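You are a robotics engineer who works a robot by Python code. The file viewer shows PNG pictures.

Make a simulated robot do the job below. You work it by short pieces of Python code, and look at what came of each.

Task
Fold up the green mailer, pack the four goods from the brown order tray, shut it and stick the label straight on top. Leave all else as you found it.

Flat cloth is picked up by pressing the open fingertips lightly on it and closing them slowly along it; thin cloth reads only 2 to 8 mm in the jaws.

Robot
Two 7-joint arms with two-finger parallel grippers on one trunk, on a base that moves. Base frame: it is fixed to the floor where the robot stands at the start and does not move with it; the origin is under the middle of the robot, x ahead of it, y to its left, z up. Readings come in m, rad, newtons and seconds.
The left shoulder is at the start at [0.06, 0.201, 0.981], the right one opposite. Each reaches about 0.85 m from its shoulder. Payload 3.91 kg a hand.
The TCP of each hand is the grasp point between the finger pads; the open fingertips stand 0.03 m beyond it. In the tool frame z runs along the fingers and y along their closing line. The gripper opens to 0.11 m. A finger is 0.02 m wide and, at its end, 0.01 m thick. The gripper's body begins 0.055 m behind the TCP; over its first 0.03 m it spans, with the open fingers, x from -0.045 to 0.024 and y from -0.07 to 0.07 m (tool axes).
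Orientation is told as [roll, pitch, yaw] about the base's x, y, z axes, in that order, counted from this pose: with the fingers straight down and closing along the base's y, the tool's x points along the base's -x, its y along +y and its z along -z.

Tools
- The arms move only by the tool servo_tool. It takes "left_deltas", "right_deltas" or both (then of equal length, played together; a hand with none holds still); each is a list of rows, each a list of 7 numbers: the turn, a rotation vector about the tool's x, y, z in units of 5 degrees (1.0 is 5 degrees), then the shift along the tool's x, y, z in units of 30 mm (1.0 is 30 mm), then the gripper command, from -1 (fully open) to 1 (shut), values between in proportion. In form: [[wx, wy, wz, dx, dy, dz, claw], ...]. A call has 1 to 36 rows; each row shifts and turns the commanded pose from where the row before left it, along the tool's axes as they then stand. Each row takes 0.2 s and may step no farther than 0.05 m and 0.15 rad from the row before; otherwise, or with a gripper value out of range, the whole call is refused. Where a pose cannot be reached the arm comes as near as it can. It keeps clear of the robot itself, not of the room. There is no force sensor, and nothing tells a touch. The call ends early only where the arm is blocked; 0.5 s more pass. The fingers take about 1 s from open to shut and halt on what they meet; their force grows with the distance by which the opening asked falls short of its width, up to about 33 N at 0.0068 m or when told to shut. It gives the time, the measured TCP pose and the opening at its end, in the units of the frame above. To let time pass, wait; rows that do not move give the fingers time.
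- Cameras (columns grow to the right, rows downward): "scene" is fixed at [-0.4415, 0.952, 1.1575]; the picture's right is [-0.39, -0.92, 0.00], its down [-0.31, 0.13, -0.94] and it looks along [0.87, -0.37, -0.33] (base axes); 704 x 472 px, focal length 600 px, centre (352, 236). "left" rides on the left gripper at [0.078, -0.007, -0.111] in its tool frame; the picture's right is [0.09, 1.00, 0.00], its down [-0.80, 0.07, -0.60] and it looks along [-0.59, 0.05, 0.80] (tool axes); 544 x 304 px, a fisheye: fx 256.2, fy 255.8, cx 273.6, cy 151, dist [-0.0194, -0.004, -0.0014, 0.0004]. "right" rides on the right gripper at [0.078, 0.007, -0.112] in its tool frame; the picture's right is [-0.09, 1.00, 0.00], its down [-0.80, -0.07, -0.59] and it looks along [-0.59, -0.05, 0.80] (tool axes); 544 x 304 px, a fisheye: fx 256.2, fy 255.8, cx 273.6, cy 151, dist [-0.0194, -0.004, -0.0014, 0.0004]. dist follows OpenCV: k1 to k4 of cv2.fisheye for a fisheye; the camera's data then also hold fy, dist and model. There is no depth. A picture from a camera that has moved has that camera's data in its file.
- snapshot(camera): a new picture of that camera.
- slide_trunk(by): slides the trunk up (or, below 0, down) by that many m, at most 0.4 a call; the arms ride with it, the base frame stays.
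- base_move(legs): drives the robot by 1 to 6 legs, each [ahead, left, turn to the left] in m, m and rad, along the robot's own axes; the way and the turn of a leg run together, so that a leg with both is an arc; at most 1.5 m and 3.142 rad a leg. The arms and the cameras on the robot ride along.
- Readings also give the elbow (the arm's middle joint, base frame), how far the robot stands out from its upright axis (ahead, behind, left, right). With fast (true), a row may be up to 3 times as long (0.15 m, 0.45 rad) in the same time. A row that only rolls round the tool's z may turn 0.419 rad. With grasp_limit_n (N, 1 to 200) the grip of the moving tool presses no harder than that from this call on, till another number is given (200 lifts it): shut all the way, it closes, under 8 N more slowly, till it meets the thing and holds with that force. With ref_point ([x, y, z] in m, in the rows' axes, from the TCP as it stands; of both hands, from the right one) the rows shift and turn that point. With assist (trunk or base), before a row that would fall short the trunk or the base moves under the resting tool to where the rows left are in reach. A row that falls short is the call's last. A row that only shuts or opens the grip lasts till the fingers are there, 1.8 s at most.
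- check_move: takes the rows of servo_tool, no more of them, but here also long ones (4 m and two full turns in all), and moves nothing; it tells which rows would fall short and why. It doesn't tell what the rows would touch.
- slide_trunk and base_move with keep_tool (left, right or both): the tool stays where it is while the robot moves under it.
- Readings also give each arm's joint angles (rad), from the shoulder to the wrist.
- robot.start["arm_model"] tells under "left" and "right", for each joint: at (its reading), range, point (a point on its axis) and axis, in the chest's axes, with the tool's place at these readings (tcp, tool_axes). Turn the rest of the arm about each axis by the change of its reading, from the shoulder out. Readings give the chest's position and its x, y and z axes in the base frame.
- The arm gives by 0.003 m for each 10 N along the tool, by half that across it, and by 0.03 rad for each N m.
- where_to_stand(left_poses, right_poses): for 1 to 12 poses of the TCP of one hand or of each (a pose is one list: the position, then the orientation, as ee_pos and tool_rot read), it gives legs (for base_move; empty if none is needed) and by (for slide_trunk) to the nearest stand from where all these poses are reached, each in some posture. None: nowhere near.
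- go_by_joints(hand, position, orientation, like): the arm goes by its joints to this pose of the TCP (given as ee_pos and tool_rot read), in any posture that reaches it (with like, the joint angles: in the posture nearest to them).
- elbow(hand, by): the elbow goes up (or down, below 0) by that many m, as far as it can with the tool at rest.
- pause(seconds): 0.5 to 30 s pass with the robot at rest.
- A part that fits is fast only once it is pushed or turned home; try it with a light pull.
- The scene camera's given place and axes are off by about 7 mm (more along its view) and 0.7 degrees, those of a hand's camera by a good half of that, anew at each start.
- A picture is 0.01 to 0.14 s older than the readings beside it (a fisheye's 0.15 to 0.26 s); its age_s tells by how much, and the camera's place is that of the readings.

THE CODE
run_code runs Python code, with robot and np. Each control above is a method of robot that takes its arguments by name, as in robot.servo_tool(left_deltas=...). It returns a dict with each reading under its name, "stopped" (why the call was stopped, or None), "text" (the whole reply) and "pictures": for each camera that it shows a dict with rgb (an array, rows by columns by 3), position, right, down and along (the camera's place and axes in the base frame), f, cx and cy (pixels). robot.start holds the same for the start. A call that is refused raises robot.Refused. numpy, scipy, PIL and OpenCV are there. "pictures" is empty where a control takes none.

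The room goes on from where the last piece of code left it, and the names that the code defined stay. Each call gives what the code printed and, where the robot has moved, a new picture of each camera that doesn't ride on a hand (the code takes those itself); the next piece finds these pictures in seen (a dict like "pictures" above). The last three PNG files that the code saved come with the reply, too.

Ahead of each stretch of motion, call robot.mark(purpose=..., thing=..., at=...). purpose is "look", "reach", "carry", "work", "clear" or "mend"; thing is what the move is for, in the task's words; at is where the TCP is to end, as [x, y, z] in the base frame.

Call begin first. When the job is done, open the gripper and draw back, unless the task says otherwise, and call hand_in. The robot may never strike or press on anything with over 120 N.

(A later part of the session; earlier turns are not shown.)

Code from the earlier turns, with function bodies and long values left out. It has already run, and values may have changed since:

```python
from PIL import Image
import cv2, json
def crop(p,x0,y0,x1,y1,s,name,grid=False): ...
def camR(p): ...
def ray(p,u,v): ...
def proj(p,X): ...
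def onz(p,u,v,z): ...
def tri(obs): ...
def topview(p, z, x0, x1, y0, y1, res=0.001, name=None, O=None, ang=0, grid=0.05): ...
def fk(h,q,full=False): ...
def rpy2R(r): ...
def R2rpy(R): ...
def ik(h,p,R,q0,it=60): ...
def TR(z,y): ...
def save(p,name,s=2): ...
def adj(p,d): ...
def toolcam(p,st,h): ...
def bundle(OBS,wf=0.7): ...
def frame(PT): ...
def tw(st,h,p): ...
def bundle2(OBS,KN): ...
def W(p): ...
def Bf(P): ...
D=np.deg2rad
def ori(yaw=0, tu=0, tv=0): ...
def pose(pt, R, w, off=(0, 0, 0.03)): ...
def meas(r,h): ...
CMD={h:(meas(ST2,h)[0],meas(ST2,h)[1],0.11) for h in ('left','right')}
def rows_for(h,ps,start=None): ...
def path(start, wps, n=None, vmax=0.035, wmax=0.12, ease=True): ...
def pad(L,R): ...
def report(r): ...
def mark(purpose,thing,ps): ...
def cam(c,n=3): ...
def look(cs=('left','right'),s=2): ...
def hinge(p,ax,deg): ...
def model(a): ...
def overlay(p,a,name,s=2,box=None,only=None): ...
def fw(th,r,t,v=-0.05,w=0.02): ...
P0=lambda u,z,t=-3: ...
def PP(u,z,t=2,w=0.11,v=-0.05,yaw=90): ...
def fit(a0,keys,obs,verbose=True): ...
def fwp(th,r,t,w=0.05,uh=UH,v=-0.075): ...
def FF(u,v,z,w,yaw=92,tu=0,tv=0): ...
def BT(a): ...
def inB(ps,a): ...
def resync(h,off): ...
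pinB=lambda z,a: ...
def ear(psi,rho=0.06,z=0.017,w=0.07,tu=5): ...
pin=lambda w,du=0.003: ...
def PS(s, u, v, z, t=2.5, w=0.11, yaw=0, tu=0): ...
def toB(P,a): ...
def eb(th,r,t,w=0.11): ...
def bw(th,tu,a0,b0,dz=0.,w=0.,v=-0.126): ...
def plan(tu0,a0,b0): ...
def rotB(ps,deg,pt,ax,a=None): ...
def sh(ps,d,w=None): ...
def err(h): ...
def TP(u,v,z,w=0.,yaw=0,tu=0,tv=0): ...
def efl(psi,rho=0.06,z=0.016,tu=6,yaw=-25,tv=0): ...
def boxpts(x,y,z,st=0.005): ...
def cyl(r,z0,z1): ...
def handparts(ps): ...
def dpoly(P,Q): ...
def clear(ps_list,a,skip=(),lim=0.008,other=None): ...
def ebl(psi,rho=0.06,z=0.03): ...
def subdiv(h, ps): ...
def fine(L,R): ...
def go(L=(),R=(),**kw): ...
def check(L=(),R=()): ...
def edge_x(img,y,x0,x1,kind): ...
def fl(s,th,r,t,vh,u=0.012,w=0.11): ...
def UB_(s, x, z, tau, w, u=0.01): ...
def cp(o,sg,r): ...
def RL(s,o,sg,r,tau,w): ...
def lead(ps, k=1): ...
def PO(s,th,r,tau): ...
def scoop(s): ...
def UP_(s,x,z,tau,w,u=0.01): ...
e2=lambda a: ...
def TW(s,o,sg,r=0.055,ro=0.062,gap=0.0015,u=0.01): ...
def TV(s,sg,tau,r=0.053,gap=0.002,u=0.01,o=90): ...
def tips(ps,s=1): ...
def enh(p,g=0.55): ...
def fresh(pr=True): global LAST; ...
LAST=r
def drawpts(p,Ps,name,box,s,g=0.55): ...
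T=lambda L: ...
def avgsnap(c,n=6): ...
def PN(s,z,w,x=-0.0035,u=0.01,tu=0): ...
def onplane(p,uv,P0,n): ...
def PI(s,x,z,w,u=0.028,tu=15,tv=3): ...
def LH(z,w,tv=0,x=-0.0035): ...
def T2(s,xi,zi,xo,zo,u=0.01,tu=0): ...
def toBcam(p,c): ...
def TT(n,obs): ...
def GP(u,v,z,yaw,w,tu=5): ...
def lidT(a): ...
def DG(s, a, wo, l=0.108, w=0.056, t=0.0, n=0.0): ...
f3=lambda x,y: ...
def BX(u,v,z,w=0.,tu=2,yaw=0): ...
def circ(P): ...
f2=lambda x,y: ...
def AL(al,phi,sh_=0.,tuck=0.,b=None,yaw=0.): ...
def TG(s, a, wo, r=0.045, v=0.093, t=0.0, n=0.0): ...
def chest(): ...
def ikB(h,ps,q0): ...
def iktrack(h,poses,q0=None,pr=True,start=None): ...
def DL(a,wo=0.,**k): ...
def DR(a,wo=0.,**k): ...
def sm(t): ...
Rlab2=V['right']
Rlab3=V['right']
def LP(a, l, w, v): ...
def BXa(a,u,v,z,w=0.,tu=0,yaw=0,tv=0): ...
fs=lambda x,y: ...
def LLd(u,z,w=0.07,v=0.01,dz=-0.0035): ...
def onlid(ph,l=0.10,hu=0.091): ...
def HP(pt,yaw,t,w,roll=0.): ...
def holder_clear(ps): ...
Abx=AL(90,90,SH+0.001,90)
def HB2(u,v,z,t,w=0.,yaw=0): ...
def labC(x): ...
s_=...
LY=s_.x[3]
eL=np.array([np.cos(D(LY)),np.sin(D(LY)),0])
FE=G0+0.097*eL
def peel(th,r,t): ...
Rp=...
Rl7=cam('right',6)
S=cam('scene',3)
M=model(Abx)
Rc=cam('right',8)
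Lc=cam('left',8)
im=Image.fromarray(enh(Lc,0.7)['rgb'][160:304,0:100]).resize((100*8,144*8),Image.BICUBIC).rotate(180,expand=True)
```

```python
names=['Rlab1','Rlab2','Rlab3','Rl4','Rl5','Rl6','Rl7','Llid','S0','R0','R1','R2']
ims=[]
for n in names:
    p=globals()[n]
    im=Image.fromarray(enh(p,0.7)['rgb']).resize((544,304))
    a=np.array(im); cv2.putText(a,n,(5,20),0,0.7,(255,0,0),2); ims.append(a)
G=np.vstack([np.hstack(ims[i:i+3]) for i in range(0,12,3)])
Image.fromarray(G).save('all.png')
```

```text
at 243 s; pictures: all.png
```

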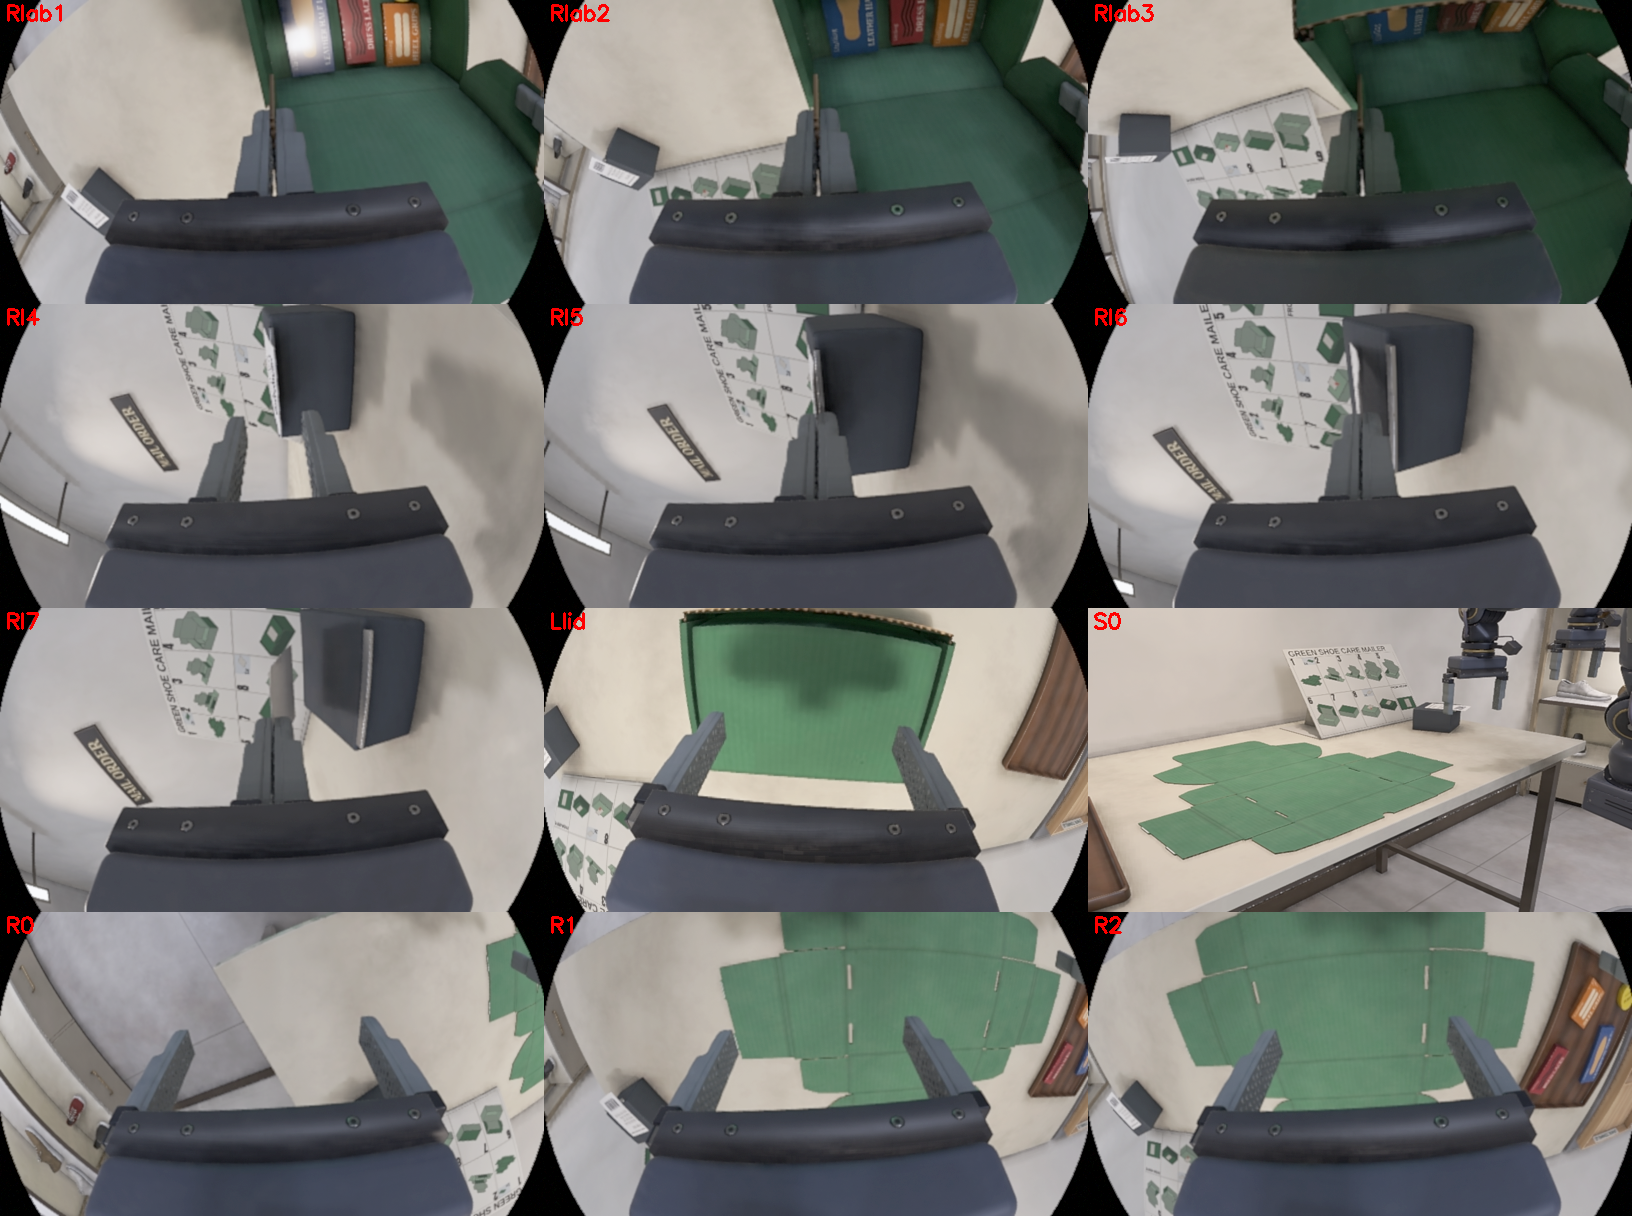

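```python
def virt(p,uv,fov,N=700,up=(0,0,1),g=0.7):
    z=np.array(ray(p,*uv)).reshape(3); z/=np.linalg.norm(z); x=np.cross(z,up); x/=np.linalg.norm(x); y=np.cross(z,x)
    t=np.tan(D(fov/2)); a=np.linspace(-t,t,N); A,Bq=np.meshgrid(a,a)
    X=p['position']+z+A.reshape(-1,1)*x+Bq.reshape(-1,1)*y
    m=proj(p,X).astype(np.float32).reshape(N,N,2)
    return cv2.remap(enh(p,g)['rgb'],m[...,0],m[...,1],cv2.INTER_CUBIC)
a1=virt(Lc,(30,192),16); a2=virt(Rlab3,(104,154),16); a3=virt(Rlab2,(124,196),16); a4=virt(Rc,(277,27),16)
Image.fromarray(np.vstack([np.hstack([a1,a2]),np.hstack([a3,a4])])).save('v.png')
```

```text
at 243 s; pictures: v.png
```

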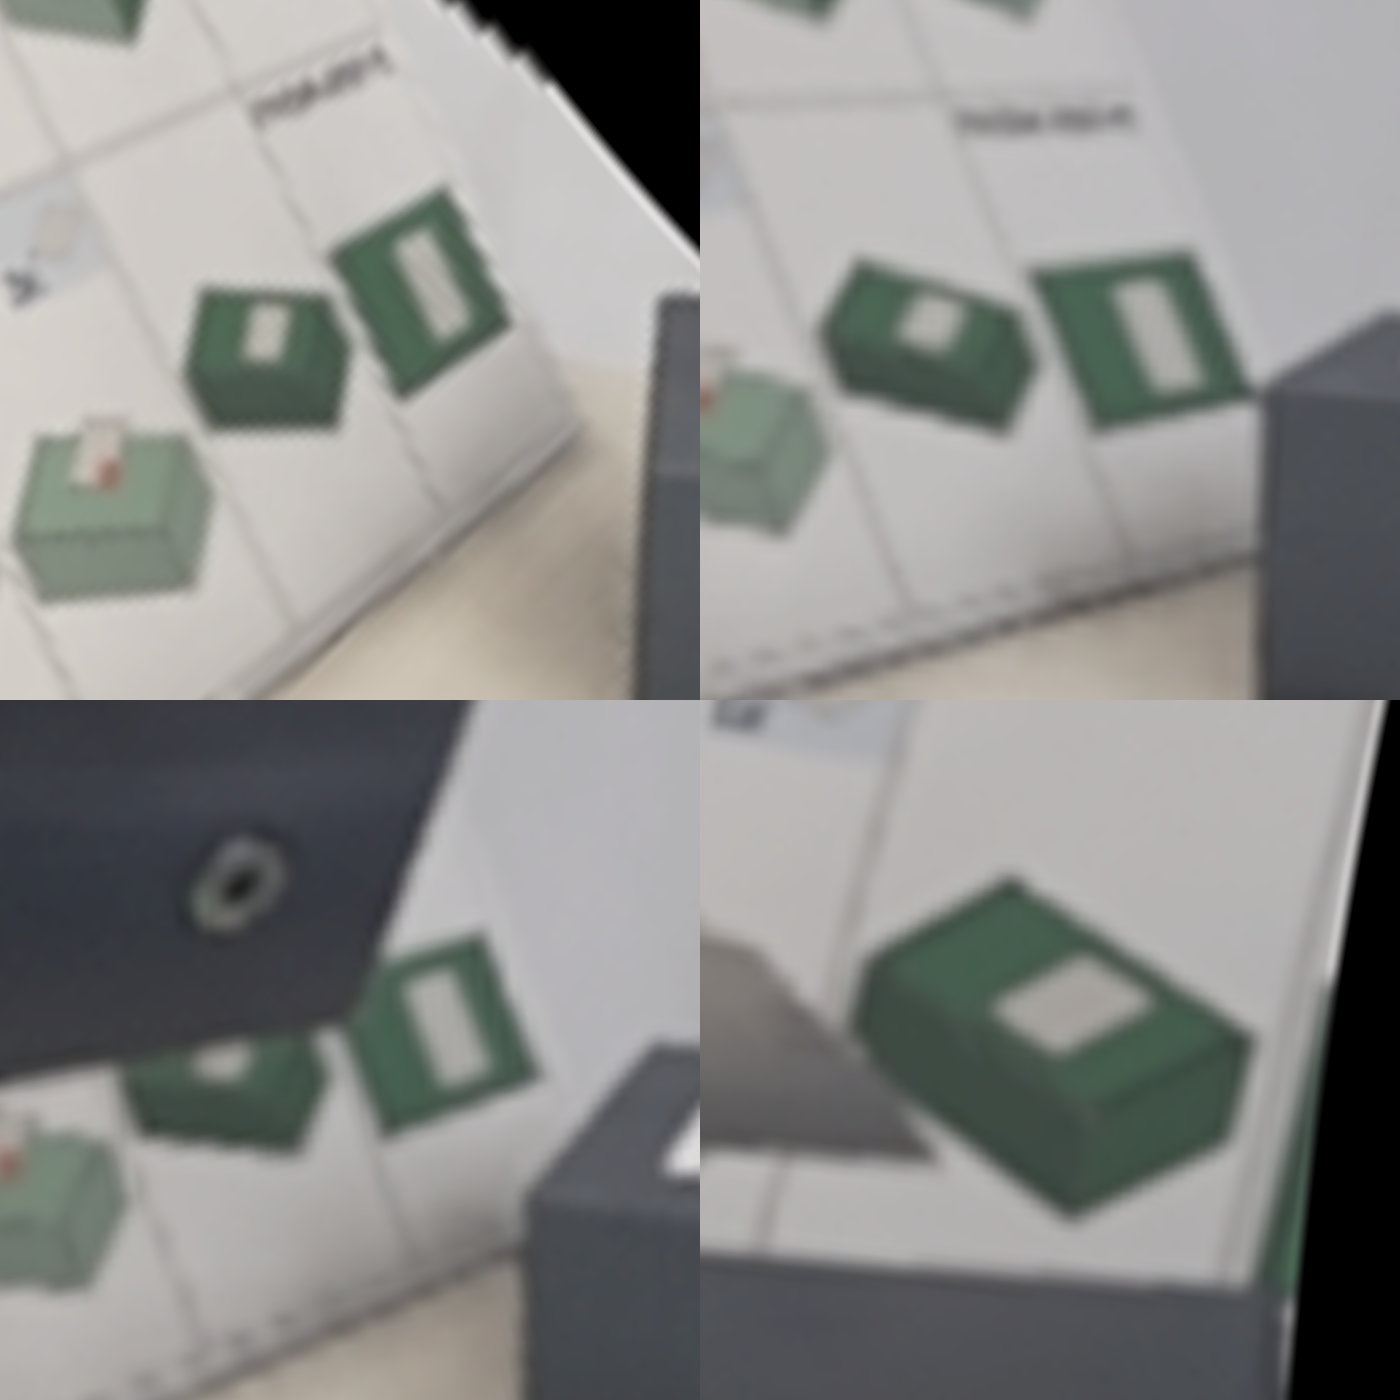

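```python
dst=np.float32([[0.0865,0.130],[0.0865,-0.130],[-0.0845,-0.130],[-0.0845,0.130]])
for nm,bx,lb in [('Lc',[(328,253),(446,184),(513,323),(402,402)],[(391,243),(425,225),(473,327),(440,350)]),
                 ('Rlab3',[(1027,270),(1193,248),(1256,397),(1094,436)],[(1110,283),(1160,276),(1207,386),(1159,397)]),
                 ('Rc',[(1011,874),(1256,1038),(1092,1110),(868,962)],[(1083,950),(1157,1000),(1062,1057),(992,1012)])]:
    H=cv2.getPerspectiveTransform(np.float32(bx),dst); Q=cv2.perspectiveTransform(np.float32([lb]),H)[0]
    print(nm,Q.round(3).tolist(),'centre',Q.mean(0).round(4))
```

```text
Lc [[0.06199999898672104, 0.01899999938905239], [0.05999999865889549, -0.0560000017285347], [-0.06199999898672104, -0.05299999937415123], [-0.06199999898672104, 0.02500000037252903]] centre [-0.0007 -0.0164]
Rlab3 [[0.06199999898672104, 0.020999999716877937], [0.061000000685453415, -0.057999998331069946], [-0.06199999898672104, -0.05999999865889549], [-0.06199999898672104, 0.017999999225139618]] centre [-0.0002 -0.0197]
Rc [[0.06300000101327896, 0.029999999329447746], [0.06199999898672104, -0.05000000074505806], [-0.050999999046325684, -0.061000000685453415], [-0.052000001072883606, 0.017999999225139618]] centre [ 0.0055 -0.0158]
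at 243 s; pictures: none, as the robot has not moved
```

```python
VL=-0.016
wps=[HP((0.065,-0.40,0.150),11,14,0.),HB2(-0.034,-0.19,0.141,10),HB2(-0.031,VL,0.133,10)]
PR=path(CMD['right'],wps,vmax=0.04)
print(len(PR))
r=check((),PR); print(r if isinstance(r,str) else (r or {}).get('text'))
clear(PR,Abx,other=CMD['left'])
def farend(ps):
    R=ps[1]; tip=ps[0]+R[:,2]*0.03; c=tip+R[:,2]*0.095+R[:,1]*0.019
    return np.array([c+R[:,0]*0.0375,c-R[:,0]*0.0375])
for ps in PR[::2]+[PR[-1]]: print(toB(ps[0]+ps[1][:,2]*0.03,Abx).round(3),toB(farend(ps),Abx).round(3).tolist())
print({k:(v.min(0).round(3),v.max(0).round(3)) for k,v in handparts((np.zeros(3),np.eye(3),0.)).items()})
```

```text
18
18 rows: every row is in reach
None
14 [ 0.065 -0.093  0.136] otherhand 24
15 [ 0.068 -0.065  0.135] otherhand 22
16 [ 0.071 -0.042  0.134] otherhand 25
[ 0.034 -0.563  0.151] [[0.125, -0.563, 0.101], [0.094, -0.495, 0.101]]
[ 0.016 -0.516  0.151] [[0.108, -0.519, 0.104], [0.081, -0.449, 0.104]]
[-0.003 -0.454  0.151] [[0.091, -0.462, 0.106], [0.067, -0.391, 0.106]]
[-0.016 -0.382  0.15 ] [[0.078, -0.397, 0.109], [0.06, -0.324, 0.109]]
[-0.024 -0.305  0.147] [[0.069, -0.329, 0.108], [0.058, -0.255, 0.108]]
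[-0.031 -0.227  0.143] [[0.06, -0.26, 0.106], [0.057, -0.185, 0.106]]
[-0.036 -0.153  0.139] [[0.055, -0.19, 0.104], [0.055, -0.115, 0.104]]
[-0.035 -0.087  0.136] [[0.055, -0.124, 0.101], [0.055, -0.049, 0.101]]
[-0.032 -0.035  0.134] [[0.058, -0.072, 0.099], [0.058, 0.003, 0.099]]
[-0.031 -0.016  0.133] [[0.059, -0.054, 0.098], [0.059, 0.022, 0.098]]
{'body': (array([-0.045, -0.06 , -0.105]), array([ 0.024,  0.06 , -0.055])), 'wrist': (array([-0.055, -0.055, -0.26 ]), array([ 0.055,  0.055, -0.11 ])), 'cam': (array([ 0.03 , -0.017, -0.147]), array([ 0.111,  0.017, -0.101])), 'f+': (array([-0.01,  0.  , -0.07]), array([0.01 , 0.014, 0.03 ])), 'f-': (array([-0.01 , -0.014, -0.07 ]), array([0.01, 0.  , 0.03]))}
at 243 s; pictures: scene
```

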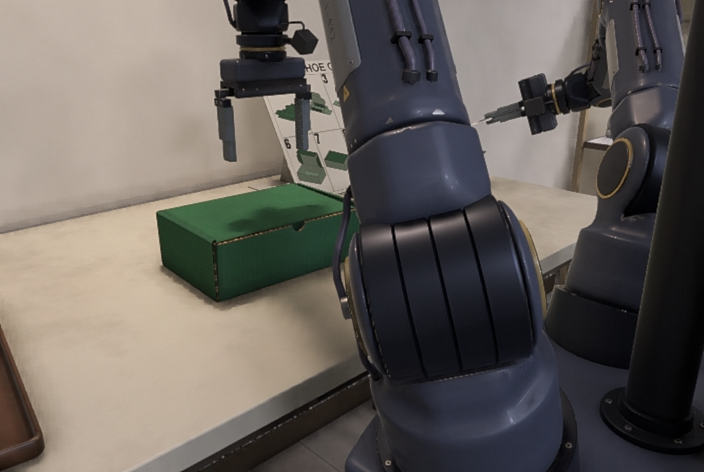

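```python
wps=[HP((0.065,-0.40,0.152),11,14,0.),HB2(-0.034,-0.19,0.143,10),HB2(-0.031,VL,0.136,10)]
PR=path(CMD['right'],wps,vmax=0.038)
mark('carry','label',PR[-1])
r=go((),PR)
print(err('right').round(1),err('left').round(1))
La=cam('left',5); Ra=cam('right',5); Sa=cam('scene',3)
save(enh(La,0.8),'l.png',3); save(enh(Ra),'r.png',3); crop(enh(Sa,0.7),130,80,400,320,5,'s.png')
```

```text
left  tip [ 0.0839 -0.0101  0.1684] err_mm [-1.2 -2.4  1.9] rot_deg [0.1 0.1 0. ] w 0.1098 q [-0.79  0.85 -0.53  1.09  0.06  1.42  0.3 ]
right tip [ 0.0728 -0.0214  0.1372] err_mm [-1.2  1.4  0.9] rot_deg [-0.  -0.6  0.2] w 0.0 q [-0.5   0.82  0.22  2.18  0.8  -1.45 -2.14]
t 247.6 stopped None chest z 0.9815
TEXT: ["right joints allow a turn about the tool's z of: [6.283, -1.92]"]
[-1.2  1.4  0.9] [-1.2 -2.4  1.9]
at 248 s; pictures: scene, l.png, r.png, s.png
```

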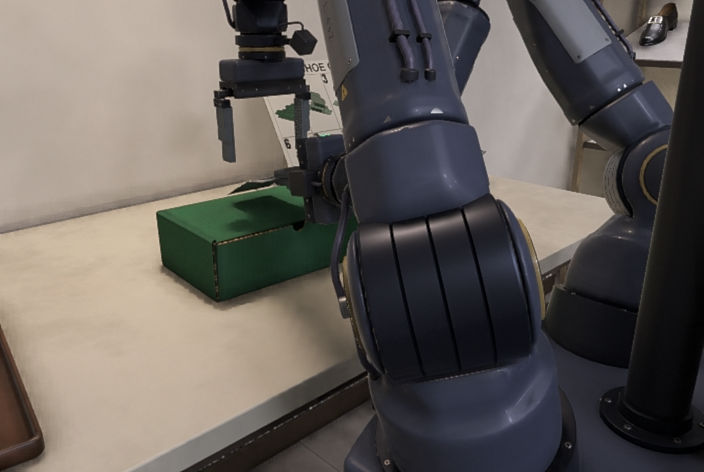

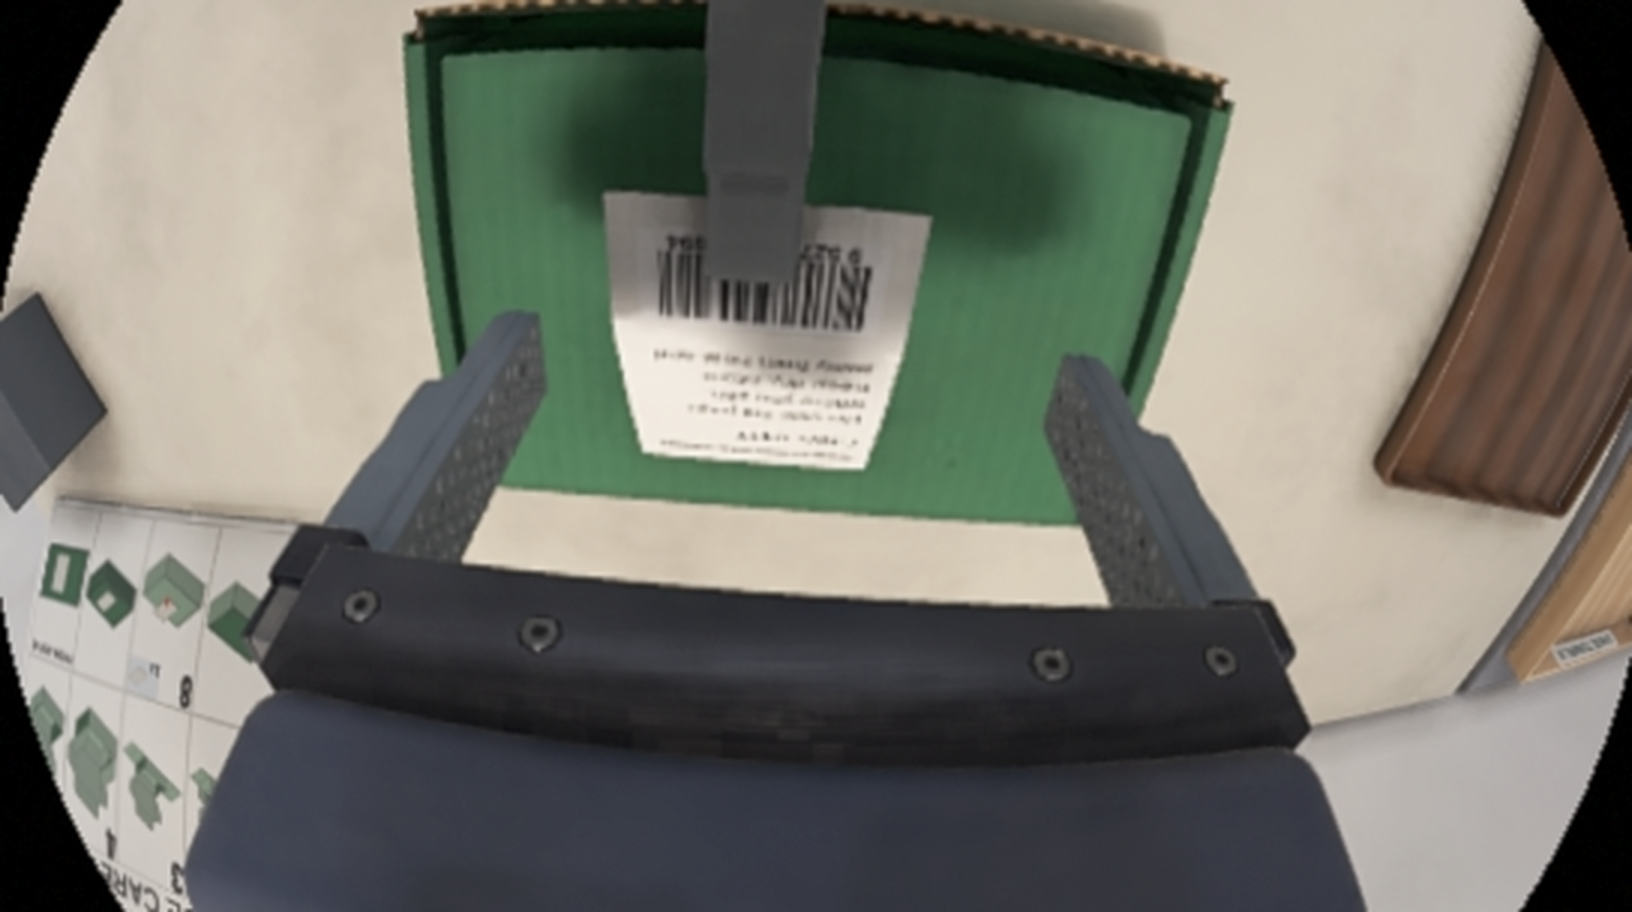

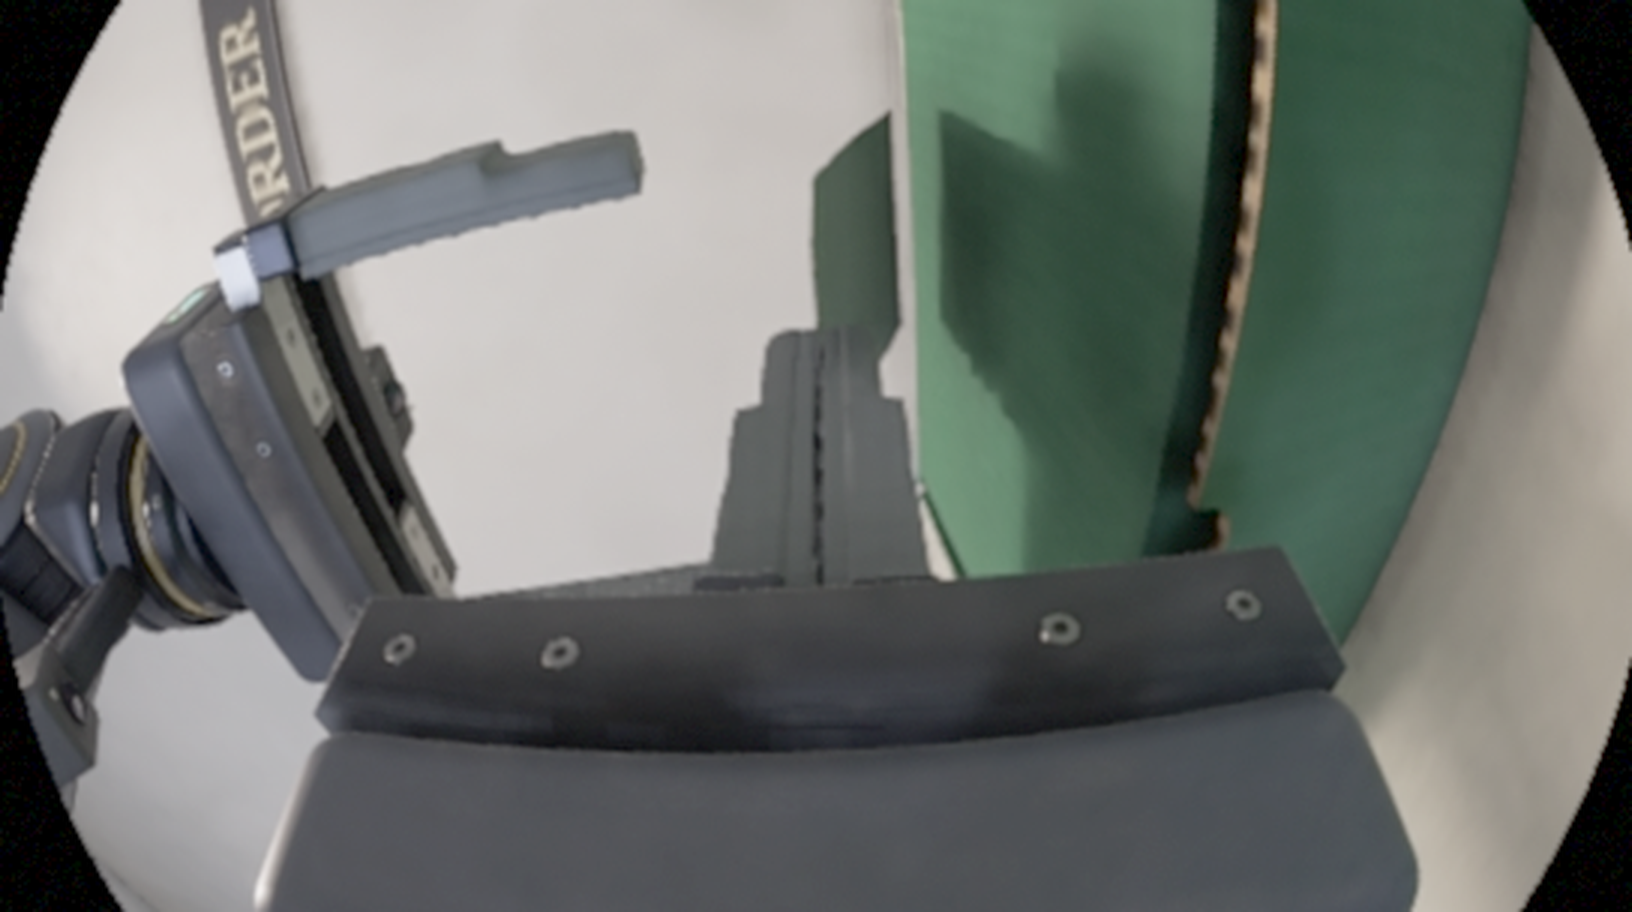

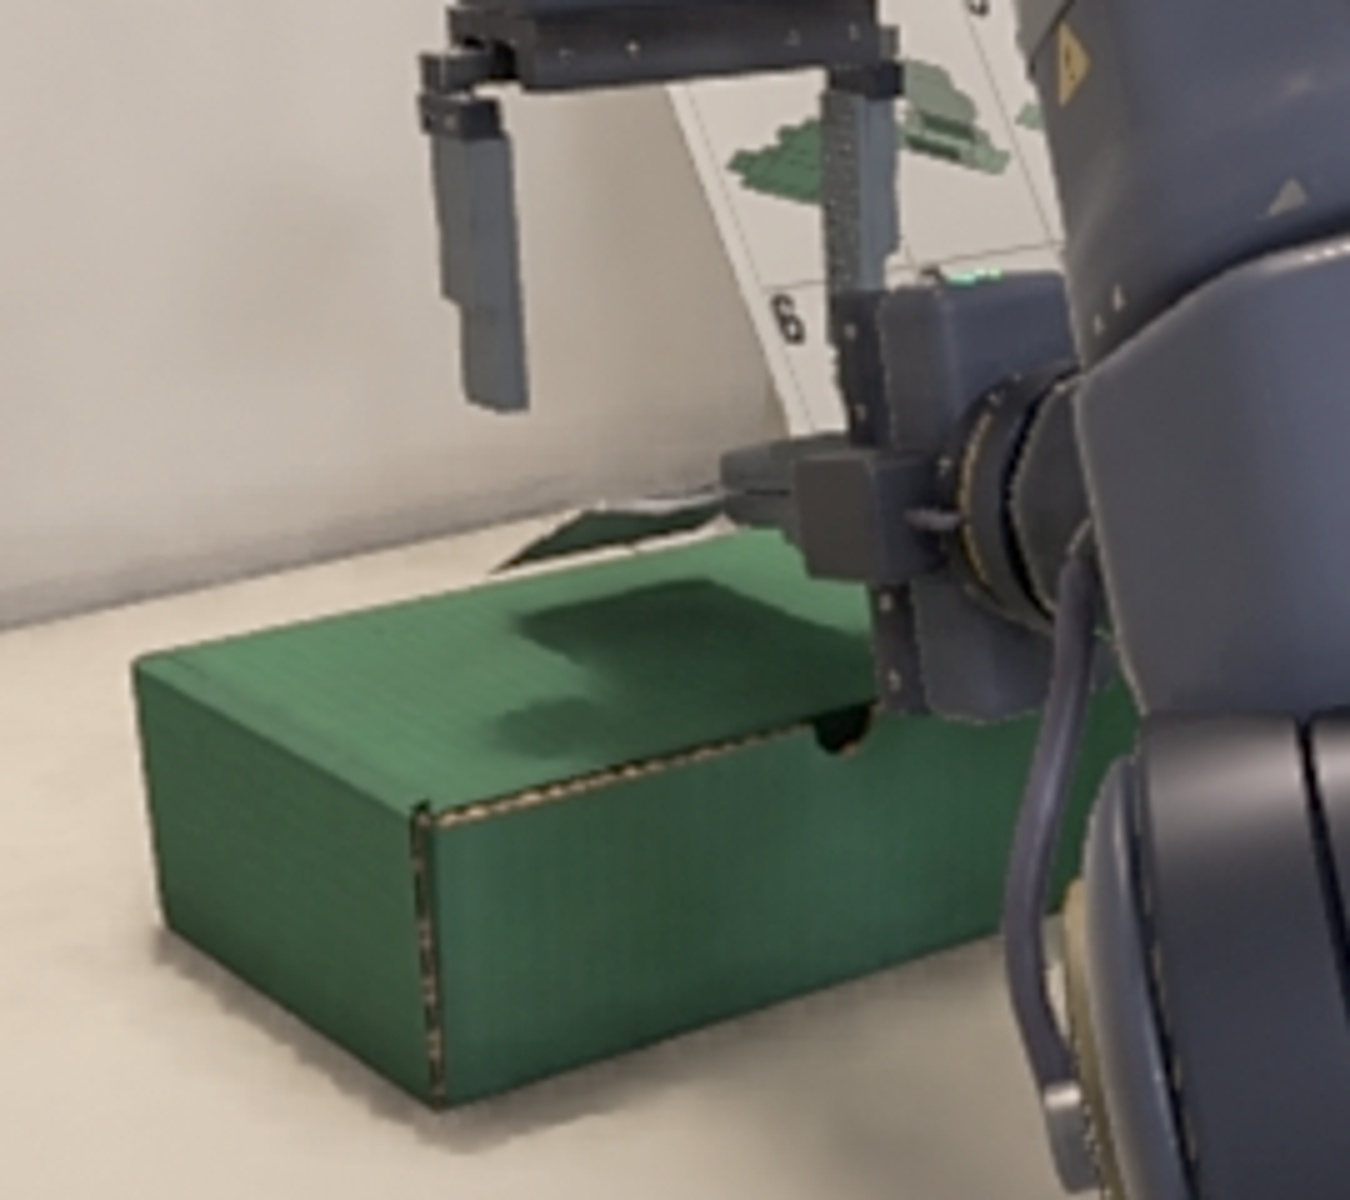

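```python
fr=TT('farR',[(La,*f3(643,453)),(Ra,*f3(890,112))]) if False else None
def tri2(obs):
    A=np.zeros((3,3)); b=np.zeros(3); rs=[]
    for p,uv in obs:
        d=np.array(ray(p,*uv)).reshape(3); d/=np.linalg.norm(d); Pm=np.eye(3)-np.outer(d,d); A+=Pm; b+=Pm@p['position']; rs.append((Pm,p['position']))
    X=np.linalg.solve(A,b); return X,[round(float(np.linalg.norm(Pm@(X-c)))*1000,1) for Pm,c in rs]
fR,e1=tri2([(La,f3(643,453)),(Ra,f3(890,112))]); fL,e2=tri2([(La,f3(864,470)),(Ra,f3(900,322))])
print('far',toB(fR,Abx).round(4),e1,toB(fL,Abx).round(4),e2,np.linalg.norm(fR-fL))
m=meas(LAST,'right'); tip=m[0]+m[1][:,2]*0.03
nR=onplane(La,f3(604,193),tip,m[1][:,1]); nL=onplane(La,f3(932,216),tip,m[1][:,1])
print('near',toB(nR,Abx).round(4),toB(nL,Abx).round(4),np.linalg.norm(nR-nL),'tip',toB(tip,Abx).round(4))
for nm,uv,z in [('lidFR',(442,57),0.083),('lidFL',(1191,118),0.083),('back1',(497,485),0.087),('back2',(800,507),0.087),('back3',(1081,524),0.087),
                ('wallFR',(404,35),0.087),('wallFL',(1234,104),0.087),('wallR2',(443,378),0.087),('wallL2',(1141,427),0.087),('lidR2',(466,345),0.085),('lidL2',(1128,390),0.085)]:
    print(nm,toB(onz(La,*f3(*uv),z),Abx).round(4))
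a=toB((fR+fL)/2,Abx)-toB((nR+nL)/2,Abx); print('label yaw',np.degrees(np.arctan2(a[1],a[0])))
a=toB(nL,Abx)-toB(nR,Abx); print('near edge yaw',np.degrees(np.arctan2(-a[0],a[1])))
a=toB(fL,Abx)-toB(fR,Abx); print('far edge yaw',np.degrees(np.arctan2(-a[0],a[1])))
# rectified top view at lid height
def topview(p,z,name,ur=(-0.11,0.11),vr=(-0.15,0.15),s=4000,g=0.8):
    R_,t_=BT(Abx); U=np.arange(ur[1],ur[0],-1/s); Vv=np.arange(vr[1],vr[0],-1/s); VV,UU=np.meshgrid(Vv,U)
    zz=z(UU.ravel()) if callable(z) else np.full(UU.size,z)
    X=np.c_[UU.ravel(),VV.ravel(),zz]@R_.T+t_
    mm=proj(p,X).astype(np.float32).reshape(*UU.shape,2); im=cv2.remap(enh(p,g)['rgb'],mm[...,0],mm[...,1],cv2.INTER_CUBIC)
    if name:
        o=im.copy()
        for u in np.arange(-0.10,0.101,0.02):
            y=int((ur[1]-u)*s); o[y,:12]=(255,0,0); cv2.putText(o,f'{u*1000:.0f}',(14,y+4),0,0.4,(255,0,0),1)
        for v in np.arange(-0.14,0.141,0.02):
            x=int((vr[1]-v)*s); o[:12,x]=(255,0,0); cv2.putText(o,f'{v*1000:.0f}',(x-10,24),0,0.4,(255,0,0),1)
        Image.fromarray(o).save(name)
    return im
_=topview(La,0.086,'t.png')
```

```text
far [ 0.0564 -0.0511  0.0974] [0.6, 0.6] [0.0582 0.0248 0.0965] [1.0, 1.0] 0.07594127768166066
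near [-0.0498 -0.0503  0.1401] [-0.0501  0.0256  0.1401] 0.07588297502784222 tip [-0.0323 -0.0146  0.1372]
lidFR [-0.0775 -0.119   0.083 ]
lidFL [-0.0794  0.1137  0.083 ]
back1 [ 0.0862 -0.1152  0.087 ]
back2 [0.0845 0.0053 0.087 ]
back3 [0.084  0.1186 0.087 ]
wallFR [-0.0864 -0.1305  0.087 ]
wallFL [-0.0883  0.1257  0.087 ]
wallR2 [ 0.0377 -0.1297  0.087 ]
wallL2 [0.0352 0.1282 0.087 ]
lidR2 [ 0.0246 -0.1188  0.085 ]
lidL2 [0.0213 0.1186 0.085 ]
label yaw -0.4283459224471256
near edge yaw 0.23549643668601336
far edge yaw -1.3739904994027718
at 248 s; pictures: t.png
```

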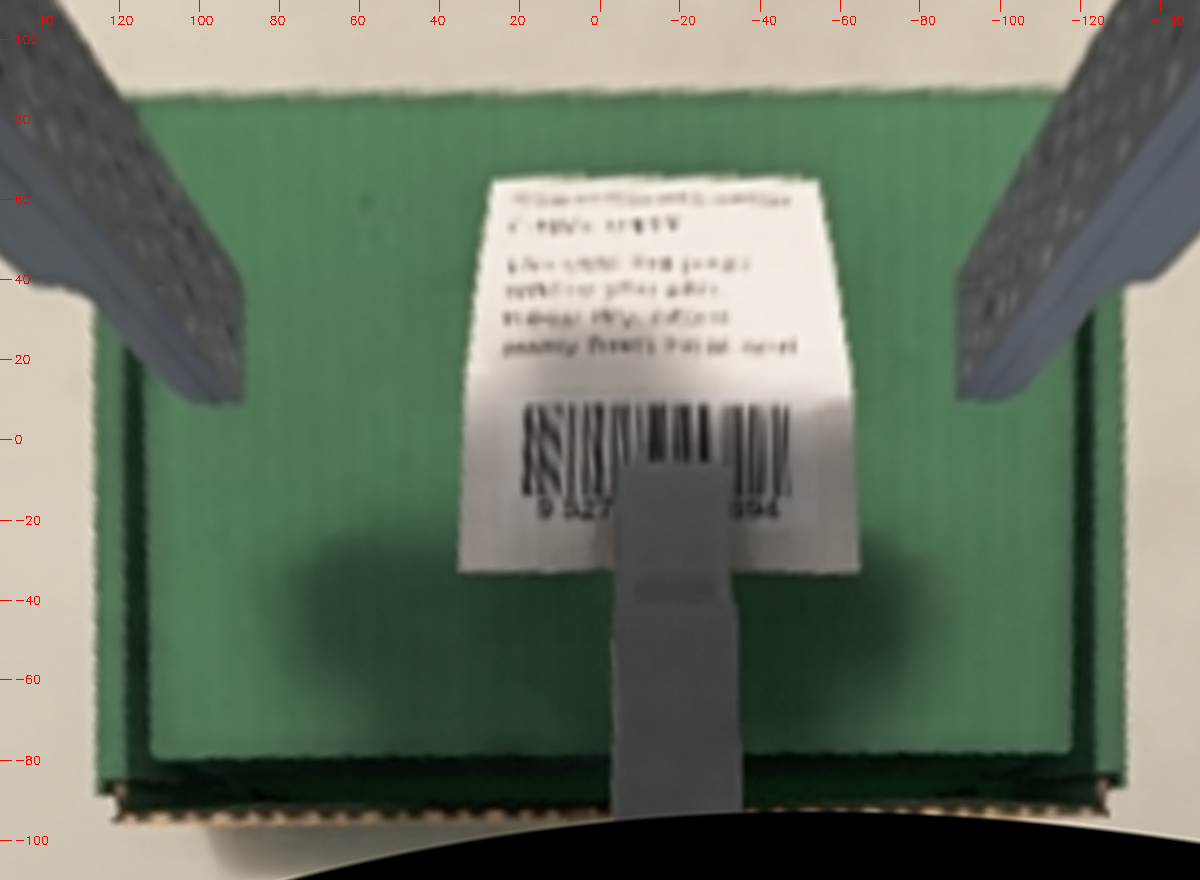

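```python
VL=-0.0205; YL=0.6
PR=path(CMD['right'],[HB2(-0.0276,VL,0.1258,10,0.,YL),HB2(-0.0325,VL,0.1096,10,0.,YL),HB2(-0.0345,VL,0.0985,10,0.,YL)],n=8)
VP=-0.0148
PL=path(CMD['left'],[BXa(Abx,0.030,VP+0.003,0.140,0.065,yaw=YL),BXa(Abx,0.0485,VP,0.102,0.044,yaw=YL)],n=8)
r=check(PL,PR)
clear(PL,Abx,other=PR); clear(PR,Abx)
```

```text
8 rows: every row is in reach
6 [ 0.071 -0.027  0.102] f+/lid 5, f+/tuck 8
7 [ 0.07  -0.027  0.099] f+/lid 2, f+/tuck 4
at 248 s; pictures: scene
```

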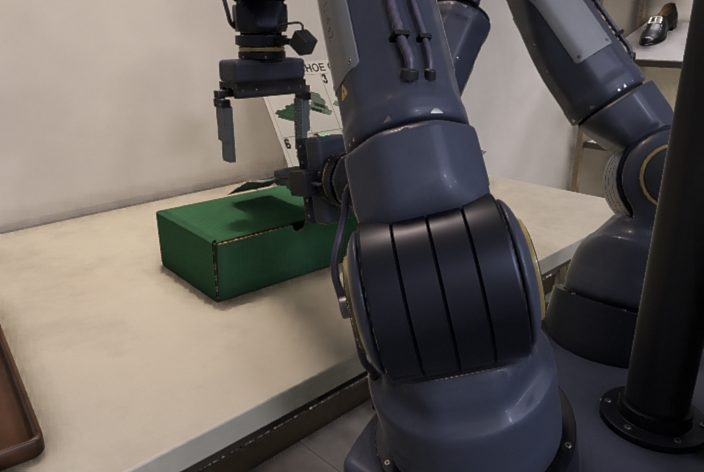

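```python
mark('carry','label',PR[-1])
r=go(PL,PR)
print(err('right').round(1),err('left').round(1))
Lb=cam('left',5); Rb=cam('right',5); Sb=cam('scene',3)
save(enh(Lb,0.8),'l.png',3); save(enh(Rb),'r.png',3); crop(enh(Sb,0.7),130,80,400,320,5,'s.png')
```

```text
left  tip [ 0.153  -0.0281  0.1036] err_mm [-0.4 -1.1  1.6] rot_deg [ 0.1 -0.1 -0. ] w 0.0445 q [-0.64  1.12 -0.48  0.78  0.1   1.43  0.29]
right tip [ 0.0703 -0.026   0.1007] err_mm [-0.   1.1  1.9] rot_deg [ 0.  -0.6  0.2] w 0.0 q [-0.48  0.93  0.19  2.2   0.72 -1.52 -2.06]
t 249.6 stopped None chest z 0.9807
TEXT: ["left joints allow a turn about the tool's z of: [3.491, -2.967]", "right joints allow a turn about the tool's z of: [6.283, -1.92]"]
[-0.   1.1  1.9] [-0.4 -1.1  1.6]
at 250 s; pictures: scene, l.png, r.png, s.png
```

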